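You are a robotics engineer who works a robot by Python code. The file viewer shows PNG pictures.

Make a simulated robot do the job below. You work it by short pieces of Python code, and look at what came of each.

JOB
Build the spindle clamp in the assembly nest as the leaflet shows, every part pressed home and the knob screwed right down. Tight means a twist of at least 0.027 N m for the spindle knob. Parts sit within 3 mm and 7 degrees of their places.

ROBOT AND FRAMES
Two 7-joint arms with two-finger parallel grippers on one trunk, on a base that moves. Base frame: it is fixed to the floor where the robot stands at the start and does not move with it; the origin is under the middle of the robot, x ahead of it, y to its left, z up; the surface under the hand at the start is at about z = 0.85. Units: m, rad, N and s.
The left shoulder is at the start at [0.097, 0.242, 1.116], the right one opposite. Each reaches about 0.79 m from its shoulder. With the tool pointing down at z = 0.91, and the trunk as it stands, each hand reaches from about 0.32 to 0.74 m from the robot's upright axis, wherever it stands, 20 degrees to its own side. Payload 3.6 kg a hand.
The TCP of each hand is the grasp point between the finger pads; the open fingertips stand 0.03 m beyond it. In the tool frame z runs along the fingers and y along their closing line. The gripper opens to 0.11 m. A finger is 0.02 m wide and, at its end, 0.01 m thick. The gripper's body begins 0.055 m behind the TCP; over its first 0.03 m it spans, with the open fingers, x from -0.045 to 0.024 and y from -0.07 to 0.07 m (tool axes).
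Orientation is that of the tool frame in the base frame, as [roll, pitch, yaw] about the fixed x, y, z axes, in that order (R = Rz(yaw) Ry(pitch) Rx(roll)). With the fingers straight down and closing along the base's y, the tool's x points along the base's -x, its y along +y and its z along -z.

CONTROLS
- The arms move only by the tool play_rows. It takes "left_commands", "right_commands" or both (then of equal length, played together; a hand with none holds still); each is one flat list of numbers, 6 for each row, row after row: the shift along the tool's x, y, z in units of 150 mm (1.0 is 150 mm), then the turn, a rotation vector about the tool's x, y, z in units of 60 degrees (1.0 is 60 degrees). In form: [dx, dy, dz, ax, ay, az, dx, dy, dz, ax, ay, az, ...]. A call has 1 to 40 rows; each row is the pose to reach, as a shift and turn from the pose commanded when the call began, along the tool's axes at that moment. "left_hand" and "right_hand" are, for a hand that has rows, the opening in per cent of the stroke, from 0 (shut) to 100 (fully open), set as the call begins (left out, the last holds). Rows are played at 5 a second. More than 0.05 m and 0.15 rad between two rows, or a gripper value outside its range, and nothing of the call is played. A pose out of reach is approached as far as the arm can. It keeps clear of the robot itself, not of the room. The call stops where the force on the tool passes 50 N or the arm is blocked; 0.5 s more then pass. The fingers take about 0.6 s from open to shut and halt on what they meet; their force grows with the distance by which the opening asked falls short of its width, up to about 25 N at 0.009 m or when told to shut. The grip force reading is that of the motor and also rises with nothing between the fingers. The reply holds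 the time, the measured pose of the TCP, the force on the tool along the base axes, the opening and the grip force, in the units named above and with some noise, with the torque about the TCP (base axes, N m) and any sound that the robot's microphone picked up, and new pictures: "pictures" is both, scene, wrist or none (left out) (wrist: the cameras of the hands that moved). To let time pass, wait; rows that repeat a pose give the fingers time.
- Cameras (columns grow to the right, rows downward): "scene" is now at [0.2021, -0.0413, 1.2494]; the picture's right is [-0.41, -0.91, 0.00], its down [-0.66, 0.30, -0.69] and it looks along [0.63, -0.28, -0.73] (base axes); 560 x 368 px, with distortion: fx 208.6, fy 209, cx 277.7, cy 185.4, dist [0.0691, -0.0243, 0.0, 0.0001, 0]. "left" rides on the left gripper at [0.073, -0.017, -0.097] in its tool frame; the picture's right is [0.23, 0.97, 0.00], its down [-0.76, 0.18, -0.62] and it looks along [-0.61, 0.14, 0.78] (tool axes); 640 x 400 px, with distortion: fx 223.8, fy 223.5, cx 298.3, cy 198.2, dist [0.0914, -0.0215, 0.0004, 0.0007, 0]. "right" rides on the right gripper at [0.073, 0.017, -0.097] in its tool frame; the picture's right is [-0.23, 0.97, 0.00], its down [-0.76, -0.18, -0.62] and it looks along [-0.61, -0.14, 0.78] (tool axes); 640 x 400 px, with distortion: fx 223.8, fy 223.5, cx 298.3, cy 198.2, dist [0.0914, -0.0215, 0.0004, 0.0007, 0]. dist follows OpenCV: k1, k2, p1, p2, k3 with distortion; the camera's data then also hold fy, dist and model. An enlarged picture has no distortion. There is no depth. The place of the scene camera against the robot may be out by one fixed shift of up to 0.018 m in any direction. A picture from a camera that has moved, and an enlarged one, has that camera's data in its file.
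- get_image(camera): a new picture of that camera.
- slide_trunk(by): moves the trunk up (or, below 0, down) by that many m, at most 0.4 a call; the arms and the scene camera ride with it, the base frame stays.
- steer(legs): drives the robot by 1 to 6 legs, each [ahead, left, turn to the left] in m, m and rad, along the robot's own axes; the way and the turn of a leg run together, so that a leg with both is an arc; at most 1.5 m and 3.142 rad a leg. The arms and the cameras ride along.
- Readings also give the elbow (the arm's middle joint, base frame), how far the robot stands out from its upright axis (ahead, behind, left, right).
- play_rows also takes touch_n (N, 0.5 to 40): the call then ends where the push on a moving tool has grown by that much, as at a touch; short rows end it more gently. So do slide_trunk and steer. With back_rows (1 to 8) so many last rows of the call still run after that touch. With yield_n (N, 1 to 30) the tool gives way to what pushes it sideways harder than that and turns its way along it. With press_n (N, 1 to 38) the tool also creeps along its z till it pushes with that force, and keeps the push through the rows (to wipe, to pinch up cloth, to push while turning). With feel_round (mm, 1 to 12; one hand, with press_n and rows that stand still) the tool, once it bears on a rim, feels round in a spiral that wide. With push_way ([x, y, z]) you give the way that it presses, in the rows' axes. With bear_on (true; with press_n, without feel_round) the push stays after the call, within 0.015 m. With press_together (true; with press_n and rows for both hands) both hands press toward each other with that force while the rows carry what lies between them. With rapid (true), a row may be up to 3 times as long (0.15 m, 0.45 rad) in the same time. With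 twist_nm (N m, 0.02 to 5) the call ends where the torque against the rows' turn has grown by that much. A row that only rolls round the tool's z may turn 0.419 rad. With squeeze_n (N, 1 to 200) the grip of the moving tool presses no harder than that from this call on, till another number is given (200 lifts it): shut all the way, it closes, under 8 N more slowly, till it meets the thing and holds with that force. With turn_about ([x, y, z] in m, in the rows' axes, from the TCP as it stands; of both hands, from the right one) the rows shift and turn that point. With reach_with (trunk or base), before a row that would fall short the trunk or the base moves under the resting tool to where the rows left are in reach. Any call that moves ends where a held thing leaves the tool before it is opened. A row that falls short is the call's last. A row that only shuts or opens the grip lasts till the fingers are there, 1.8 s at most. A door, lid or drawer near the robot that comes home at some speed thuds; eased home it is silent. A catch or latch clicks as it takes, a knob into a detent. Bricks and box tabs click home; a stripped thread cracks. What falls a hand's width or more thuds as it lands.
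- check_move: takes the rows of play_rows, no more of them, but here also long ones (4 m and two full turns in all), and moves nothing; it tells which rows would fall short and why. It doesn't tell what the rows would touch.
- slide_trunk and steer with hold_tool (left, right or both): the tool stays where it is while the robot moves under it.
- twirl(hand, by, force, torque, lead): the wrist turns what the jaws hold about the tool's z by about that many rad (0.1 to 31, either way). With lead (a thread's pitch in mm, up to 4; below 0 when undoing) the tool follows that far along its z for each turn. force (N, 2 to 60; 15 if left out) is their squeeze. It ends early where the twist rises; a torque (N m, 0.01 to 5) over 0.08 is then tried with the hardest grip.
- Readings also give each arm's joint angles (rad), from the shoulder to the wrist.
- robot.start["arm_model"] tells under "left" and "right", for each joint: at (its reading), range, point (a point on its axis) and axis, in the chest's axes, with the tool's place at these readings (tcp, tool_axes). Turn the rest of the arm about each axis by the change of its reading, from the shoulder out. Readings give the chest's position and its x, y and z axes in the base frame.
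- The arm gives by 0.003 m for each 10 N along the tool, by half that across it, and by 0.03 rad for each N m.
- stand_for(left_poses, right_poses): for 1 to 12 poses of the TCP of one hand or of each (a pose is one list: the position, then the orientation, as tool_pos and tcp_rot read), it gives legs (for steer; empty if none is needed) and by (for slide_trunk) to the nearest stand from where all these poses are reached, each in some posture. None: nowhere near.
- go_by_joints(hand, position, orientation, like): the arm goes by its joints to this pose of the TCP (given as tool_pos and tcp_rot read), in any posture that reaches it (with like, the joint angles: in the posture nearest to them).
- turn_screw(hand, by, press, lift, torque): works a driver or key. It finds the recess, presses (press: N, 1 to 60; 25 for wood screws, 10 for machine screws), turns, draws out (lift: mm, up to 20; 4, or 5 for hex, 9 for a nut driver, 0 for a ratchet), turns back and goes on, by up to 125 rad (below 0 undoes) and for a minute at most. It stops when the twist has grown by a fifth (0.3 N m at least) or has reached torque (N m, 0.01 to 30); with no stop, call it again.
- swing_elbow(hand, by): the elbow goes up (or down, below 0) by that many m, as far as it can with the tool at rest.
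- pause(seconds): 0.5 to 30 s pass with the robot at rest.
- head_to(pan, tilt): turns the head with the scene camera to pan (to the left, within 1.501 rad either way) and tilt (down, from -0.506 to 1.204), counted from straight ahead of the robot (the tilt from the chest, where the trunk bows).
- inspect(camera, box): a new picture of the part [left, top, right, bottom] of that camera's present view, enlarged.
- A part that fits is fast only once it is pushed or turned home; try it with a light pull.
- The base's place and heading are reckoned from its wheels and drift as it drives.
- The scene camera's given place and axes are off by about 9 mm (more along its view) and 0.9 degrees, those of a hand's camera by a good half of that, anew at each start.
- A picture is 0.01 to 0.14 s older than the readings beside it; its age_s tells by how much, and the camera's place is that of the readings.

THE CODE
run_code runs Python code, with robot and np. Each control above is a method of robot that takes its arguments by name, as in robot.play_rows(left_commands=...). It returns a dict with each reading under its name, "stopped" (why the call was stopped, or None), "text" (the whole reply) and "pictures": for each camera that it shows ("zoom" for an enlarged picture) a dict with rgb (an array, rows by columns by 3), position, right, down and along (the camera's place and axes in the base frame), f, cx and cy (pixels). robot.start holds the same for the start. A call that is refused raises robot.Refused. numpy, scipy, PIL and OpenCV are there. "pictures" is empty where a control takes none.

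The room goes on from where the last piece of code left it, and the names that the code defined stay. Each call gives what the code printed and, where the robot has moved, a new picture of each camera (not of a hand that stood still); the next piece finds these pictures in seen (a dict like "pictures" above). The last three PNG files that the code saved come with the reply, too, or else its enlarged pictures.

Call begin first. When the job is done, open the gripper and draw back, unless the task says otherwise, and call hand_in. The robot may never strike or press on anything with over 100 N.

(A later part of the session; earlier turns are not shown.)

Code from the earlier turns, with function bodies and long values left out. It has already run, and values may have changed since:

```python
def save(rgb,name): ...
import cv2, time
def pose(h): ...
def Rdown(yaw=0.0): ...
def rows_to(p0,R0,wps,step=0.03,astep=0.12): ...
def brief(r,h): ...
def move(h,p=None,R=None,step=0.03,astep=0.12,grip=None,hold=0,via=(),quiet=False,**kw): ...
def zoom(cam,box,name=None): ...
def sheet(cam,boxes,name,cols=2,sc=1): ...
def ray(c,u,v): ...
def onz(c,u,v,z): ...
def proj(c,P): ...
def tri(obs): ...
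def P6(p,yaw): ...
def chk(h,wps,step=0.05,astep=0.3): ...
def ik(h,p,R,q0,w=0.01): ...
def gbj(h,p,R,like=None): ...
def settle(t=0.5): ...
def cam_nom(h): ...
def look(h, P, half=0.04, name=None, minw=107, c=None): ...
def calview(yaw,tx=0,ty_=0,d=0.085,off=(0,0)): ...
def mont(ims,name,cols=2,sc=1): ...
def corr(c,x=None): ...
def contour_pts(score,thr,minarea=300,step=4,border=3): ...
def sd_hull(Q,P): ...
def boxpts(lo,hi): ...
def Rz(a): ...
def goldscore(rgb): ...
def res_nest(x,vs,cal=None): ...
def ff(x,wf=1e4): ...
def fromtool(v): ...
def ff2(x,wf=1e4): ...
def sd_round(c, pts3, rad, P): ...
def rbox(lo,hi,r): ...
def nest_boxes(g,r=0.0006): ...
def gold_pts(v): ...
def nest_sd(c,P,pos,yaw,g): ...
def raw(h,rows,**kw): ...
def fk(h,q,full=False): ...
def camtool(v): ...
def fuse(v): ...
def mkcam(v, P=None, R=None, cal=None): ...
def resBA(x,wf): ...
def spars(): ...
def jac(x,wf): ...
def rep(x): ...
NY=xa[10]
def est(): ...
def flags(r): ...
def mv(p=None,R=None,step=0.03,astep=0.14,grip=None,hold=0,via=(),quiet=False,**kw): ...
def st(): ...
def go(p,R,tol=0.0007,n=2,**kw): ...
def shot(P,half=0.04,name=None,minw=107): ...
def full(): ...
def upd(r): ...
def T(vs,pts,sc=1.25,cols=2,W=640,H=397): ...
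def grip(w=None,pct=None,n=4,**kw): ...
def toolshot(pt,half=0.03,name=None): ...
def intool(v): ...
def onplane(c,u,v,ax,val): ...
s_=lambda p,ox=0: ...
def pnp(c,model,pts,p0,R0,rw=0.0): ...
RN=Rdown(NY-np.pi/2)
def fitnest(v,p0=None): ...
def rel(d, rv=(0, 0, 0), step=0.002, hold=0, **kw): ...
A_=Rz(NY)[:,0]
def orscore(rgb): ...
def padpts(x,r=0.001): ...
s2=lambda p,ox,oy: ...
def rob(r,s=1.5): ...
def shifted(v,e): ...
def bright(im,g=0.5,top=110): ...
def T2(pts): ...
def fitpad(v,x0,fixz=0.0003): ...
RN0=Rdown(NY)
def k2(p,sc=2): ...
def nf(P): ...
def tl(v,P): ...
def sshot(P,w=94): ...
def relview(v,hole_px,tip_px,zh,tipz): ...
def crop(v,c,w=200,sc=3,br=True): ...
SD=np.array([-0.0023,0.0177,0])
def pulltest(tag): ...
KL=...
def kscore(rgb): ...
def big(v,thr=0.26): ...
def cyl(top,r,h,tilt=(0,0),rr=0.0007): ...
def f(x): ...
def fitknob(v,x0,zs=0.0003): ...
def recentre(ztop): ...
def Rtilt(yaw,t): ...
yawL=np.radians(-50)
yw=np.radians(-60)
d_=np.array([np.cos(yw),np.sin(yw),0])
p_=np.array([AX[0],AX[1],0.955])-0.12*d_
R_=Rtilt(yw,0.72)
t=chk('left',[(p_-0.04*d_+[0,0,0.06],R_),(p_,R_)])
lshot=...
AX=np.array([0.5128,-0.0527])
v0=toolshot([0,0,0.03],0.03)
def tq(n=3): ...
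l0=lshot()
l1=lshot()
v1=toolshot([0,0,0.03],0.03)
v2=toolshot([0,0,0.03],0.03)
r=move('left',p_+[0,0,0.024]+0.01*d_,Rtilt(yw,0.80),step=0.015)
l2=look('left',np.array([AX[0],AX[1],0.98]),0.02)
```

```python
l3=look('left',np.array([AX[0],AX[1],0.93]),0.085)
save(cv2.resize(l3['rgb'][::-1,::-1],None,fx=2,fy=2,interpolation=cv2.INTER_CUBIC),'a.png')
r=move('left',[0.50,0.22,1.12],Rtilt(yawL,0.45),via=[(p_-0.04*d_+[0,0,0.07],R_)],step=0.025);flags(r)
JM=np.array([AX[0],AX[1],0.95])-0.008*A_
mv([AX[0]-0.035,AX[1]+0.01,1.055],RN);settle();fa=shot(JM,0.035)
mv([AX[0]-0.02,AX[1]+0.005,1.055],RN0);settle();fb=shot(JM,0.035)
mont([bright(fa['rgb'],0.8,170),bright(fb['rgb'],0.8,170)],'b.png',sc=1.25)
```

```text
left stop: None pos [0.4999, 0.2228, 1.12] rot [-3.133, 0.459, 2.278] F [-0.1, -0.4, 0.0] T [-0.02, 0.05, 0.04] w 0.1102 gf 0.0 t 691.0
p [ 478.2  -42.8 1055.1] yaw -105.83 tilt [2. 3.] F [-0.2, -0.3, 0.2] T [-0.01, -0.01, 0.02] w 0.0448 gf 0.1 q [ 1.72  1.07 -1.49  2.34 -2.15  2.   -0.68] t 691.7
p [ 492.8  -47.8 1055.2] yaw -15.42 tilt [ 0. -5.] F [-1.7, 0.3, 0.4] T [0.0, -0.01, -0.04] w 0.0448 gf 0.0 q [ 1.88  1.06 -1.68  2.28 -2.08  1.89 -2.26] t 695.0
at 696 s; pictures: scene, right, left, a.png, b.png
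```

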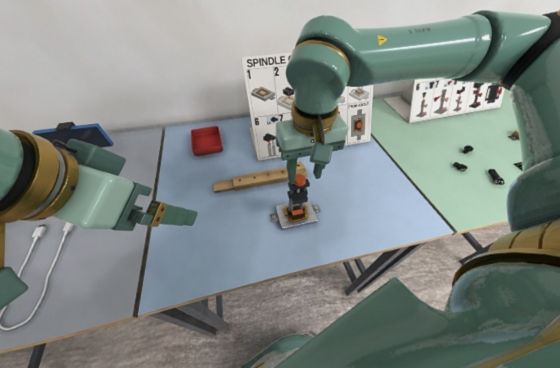

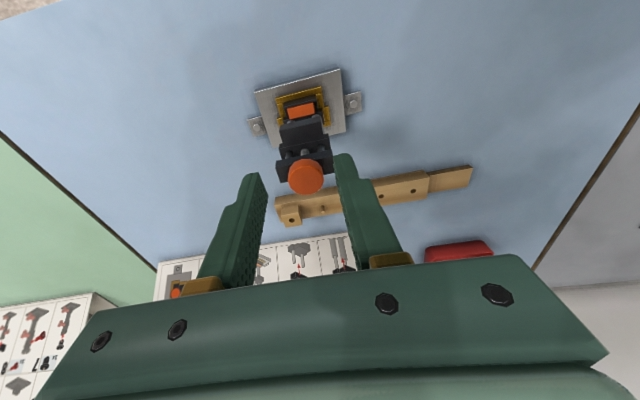

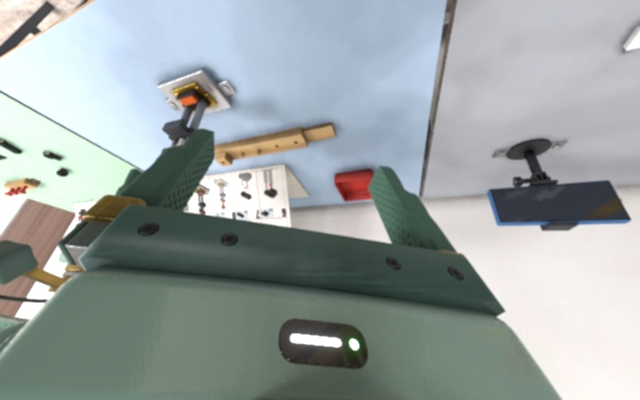

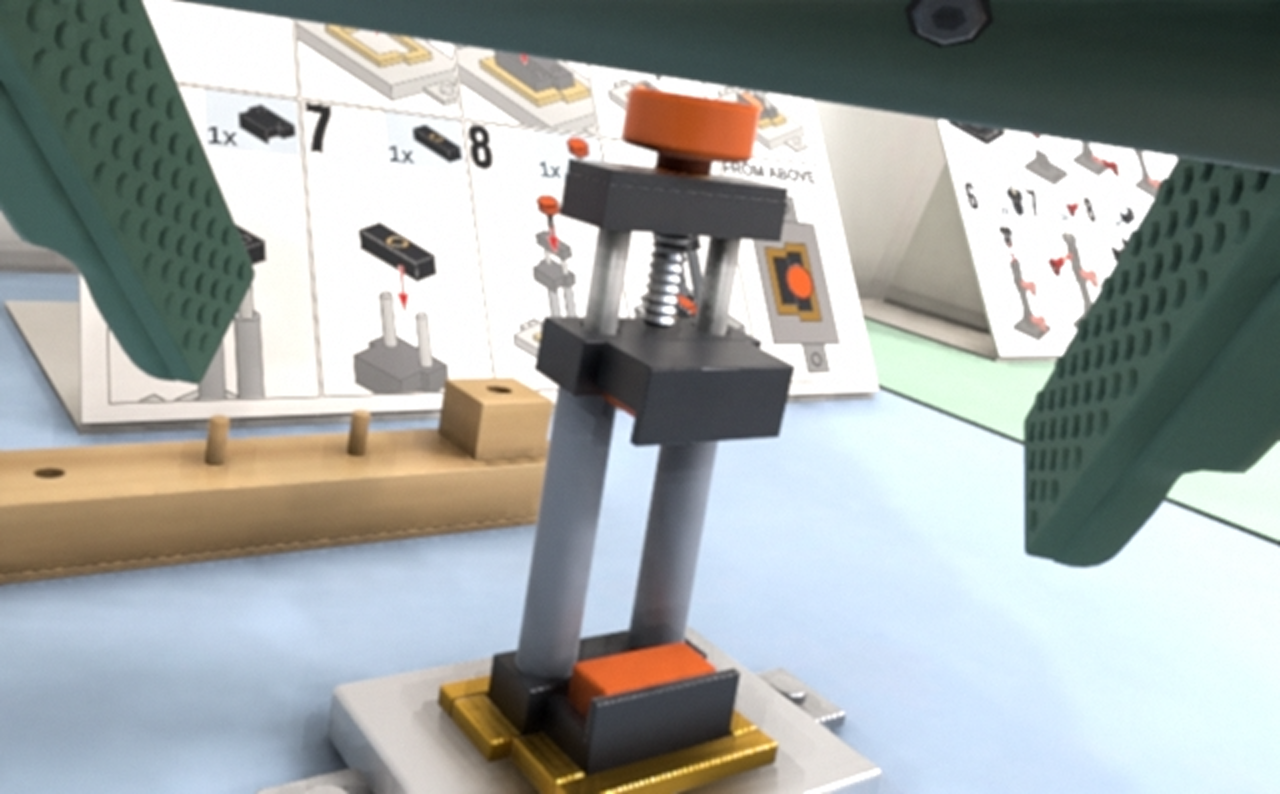

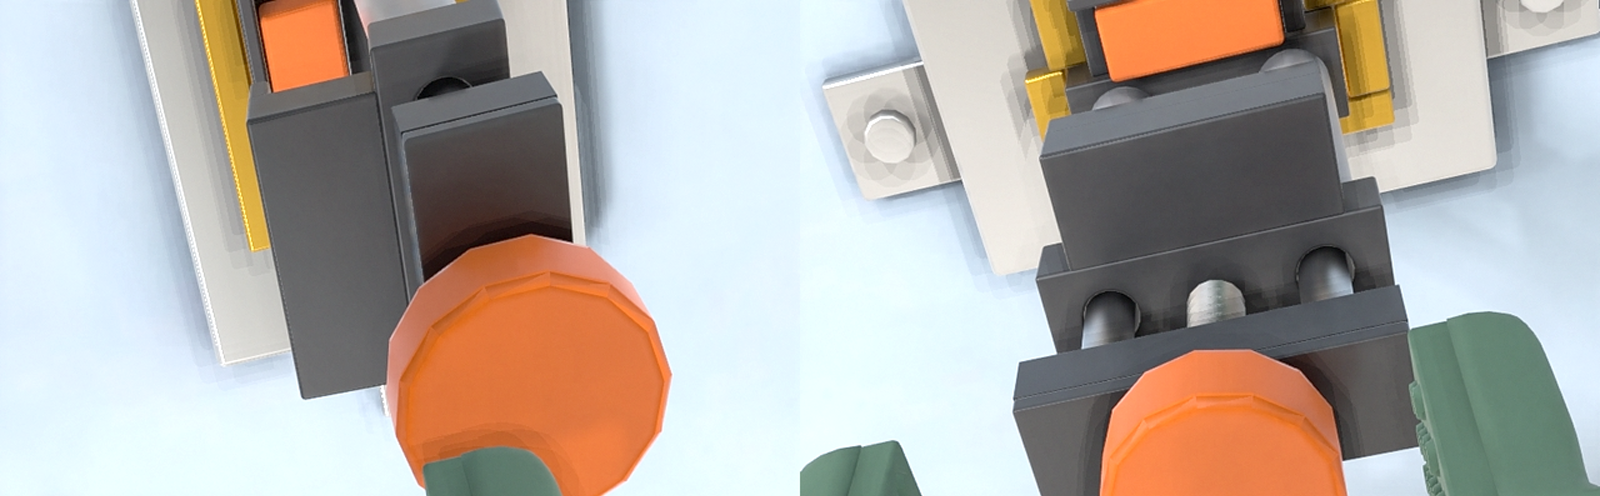

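```python
H_,W_=l3['rgb'].shape[:2]
fl2=lambda p:(W_-1-k2(p)[0],H_-1-k2(p)[1])
JM_={'backL':[.008,.024,0],'frontL':[-.008,.024,0],'lipL':[-.024,.019,0],'lipR':[-.024,-.019,0],'lbL':[-.024,.019,-.0153],'lbR':[-.024,-.019,-.0153],'bbL':[.008,.024,-.011],'fbL':[-.008,.024,-.011]}
cj={'backL':(546,319),'frontL':(589,346),'lipL':(650,372),'lipR':(792,367),'lbL':(632,444),'lbR':(779,435),'bbL':(537,368),'fbL':(578,393)}
pj,Rj,rvj,e=pnp(l3,[JM_[n] for n in cj],[fl2(cj[n]) for n in cj],[AX[0],AX[1],0.951],Rz(NY));print('jaw',nf(pj),np.degrees(rvj@Rz(NY)),e)
cb={'backL':(569,160),'frontL':(612,172),'frontR':(785,189),'botFL':(604,229),'botFR':(779,240),'botBL':(561,214)}
pb,Rb,rvb,e=pnp(l3,[KL[n] for n in cb],[fl2(cb[n]) for n in cb],[AX[0],AX[1],0.985],Rz(NY));print('bar',nf(pb),np.degrees(rvb@Rz(NY)),e)
for n,p in {'lipL':[(248,120),(1326,92)],'lipR':[(302,400),(1040,157)],'frontL':[(374,47),(1384,207)],'barFL':[(400,137),(1408,327)]}.items():
    P,e=T([fa,fb],p);print(n,nf(P),e)
mv([0.50,-0.26,1.12],Rdown(-0.9),via=[([0.495,-0.06,1.11],RN0)],grip=100)
r=settle(2.0);flags(r)
zs=sshot(np.array([AX[0],AX[1],0.93])+SD,150);save(cv2.resize(zs['rgb'],None,fx=2,fy=2,interpolation=cv2.INTER_CUBIC),'a.png')
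```

```text
jaw [ 21.25 -11.32  78.35] [-1.09   -3.845  -1.5796] 0.7227051386703214
bar [ 21.36 -10.49 113.59] [-0.7567 -0.0435 -0.6439] 0.4247247202450328
lipL [-15.78  20.6   85.87] [0.2, 0.2]
lipR [-16.32 -17.43  86.73] [0.2, 0.2]
frontL [ 0.73 25.59 87.29] [0.1, 0.1]
barFL [  0.26  25.04 120.95] [0.2, 0.2]
p [ 499.5 -260.  1119.6] yaw -51.80 tilt [4. 2.] F [0.2, -0.2, 0.0] T [-0.04, 0.02, 0.01] w 0.1099 gf 0.0 q [ 2.1   1.5  -1.7   1.95 -2.27  2.29 -2.61] t 697.9
at 700 s; pictures: scene, right, a.png
```

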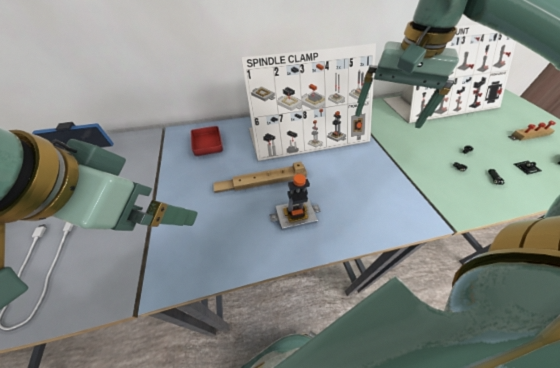

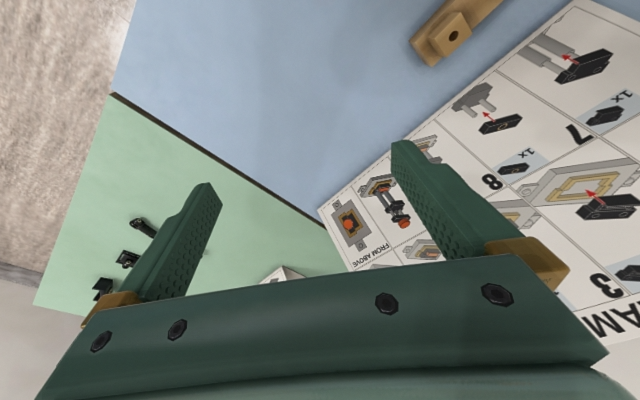

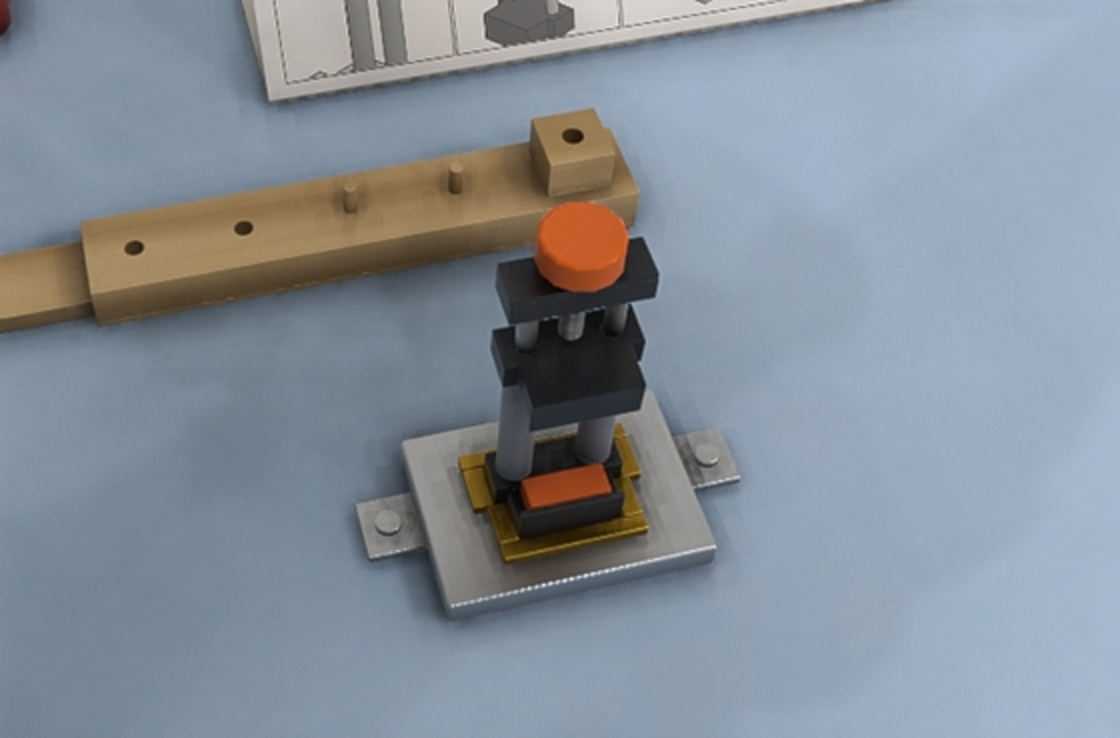

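Request:
hand_in()

```text
Handed in.
```

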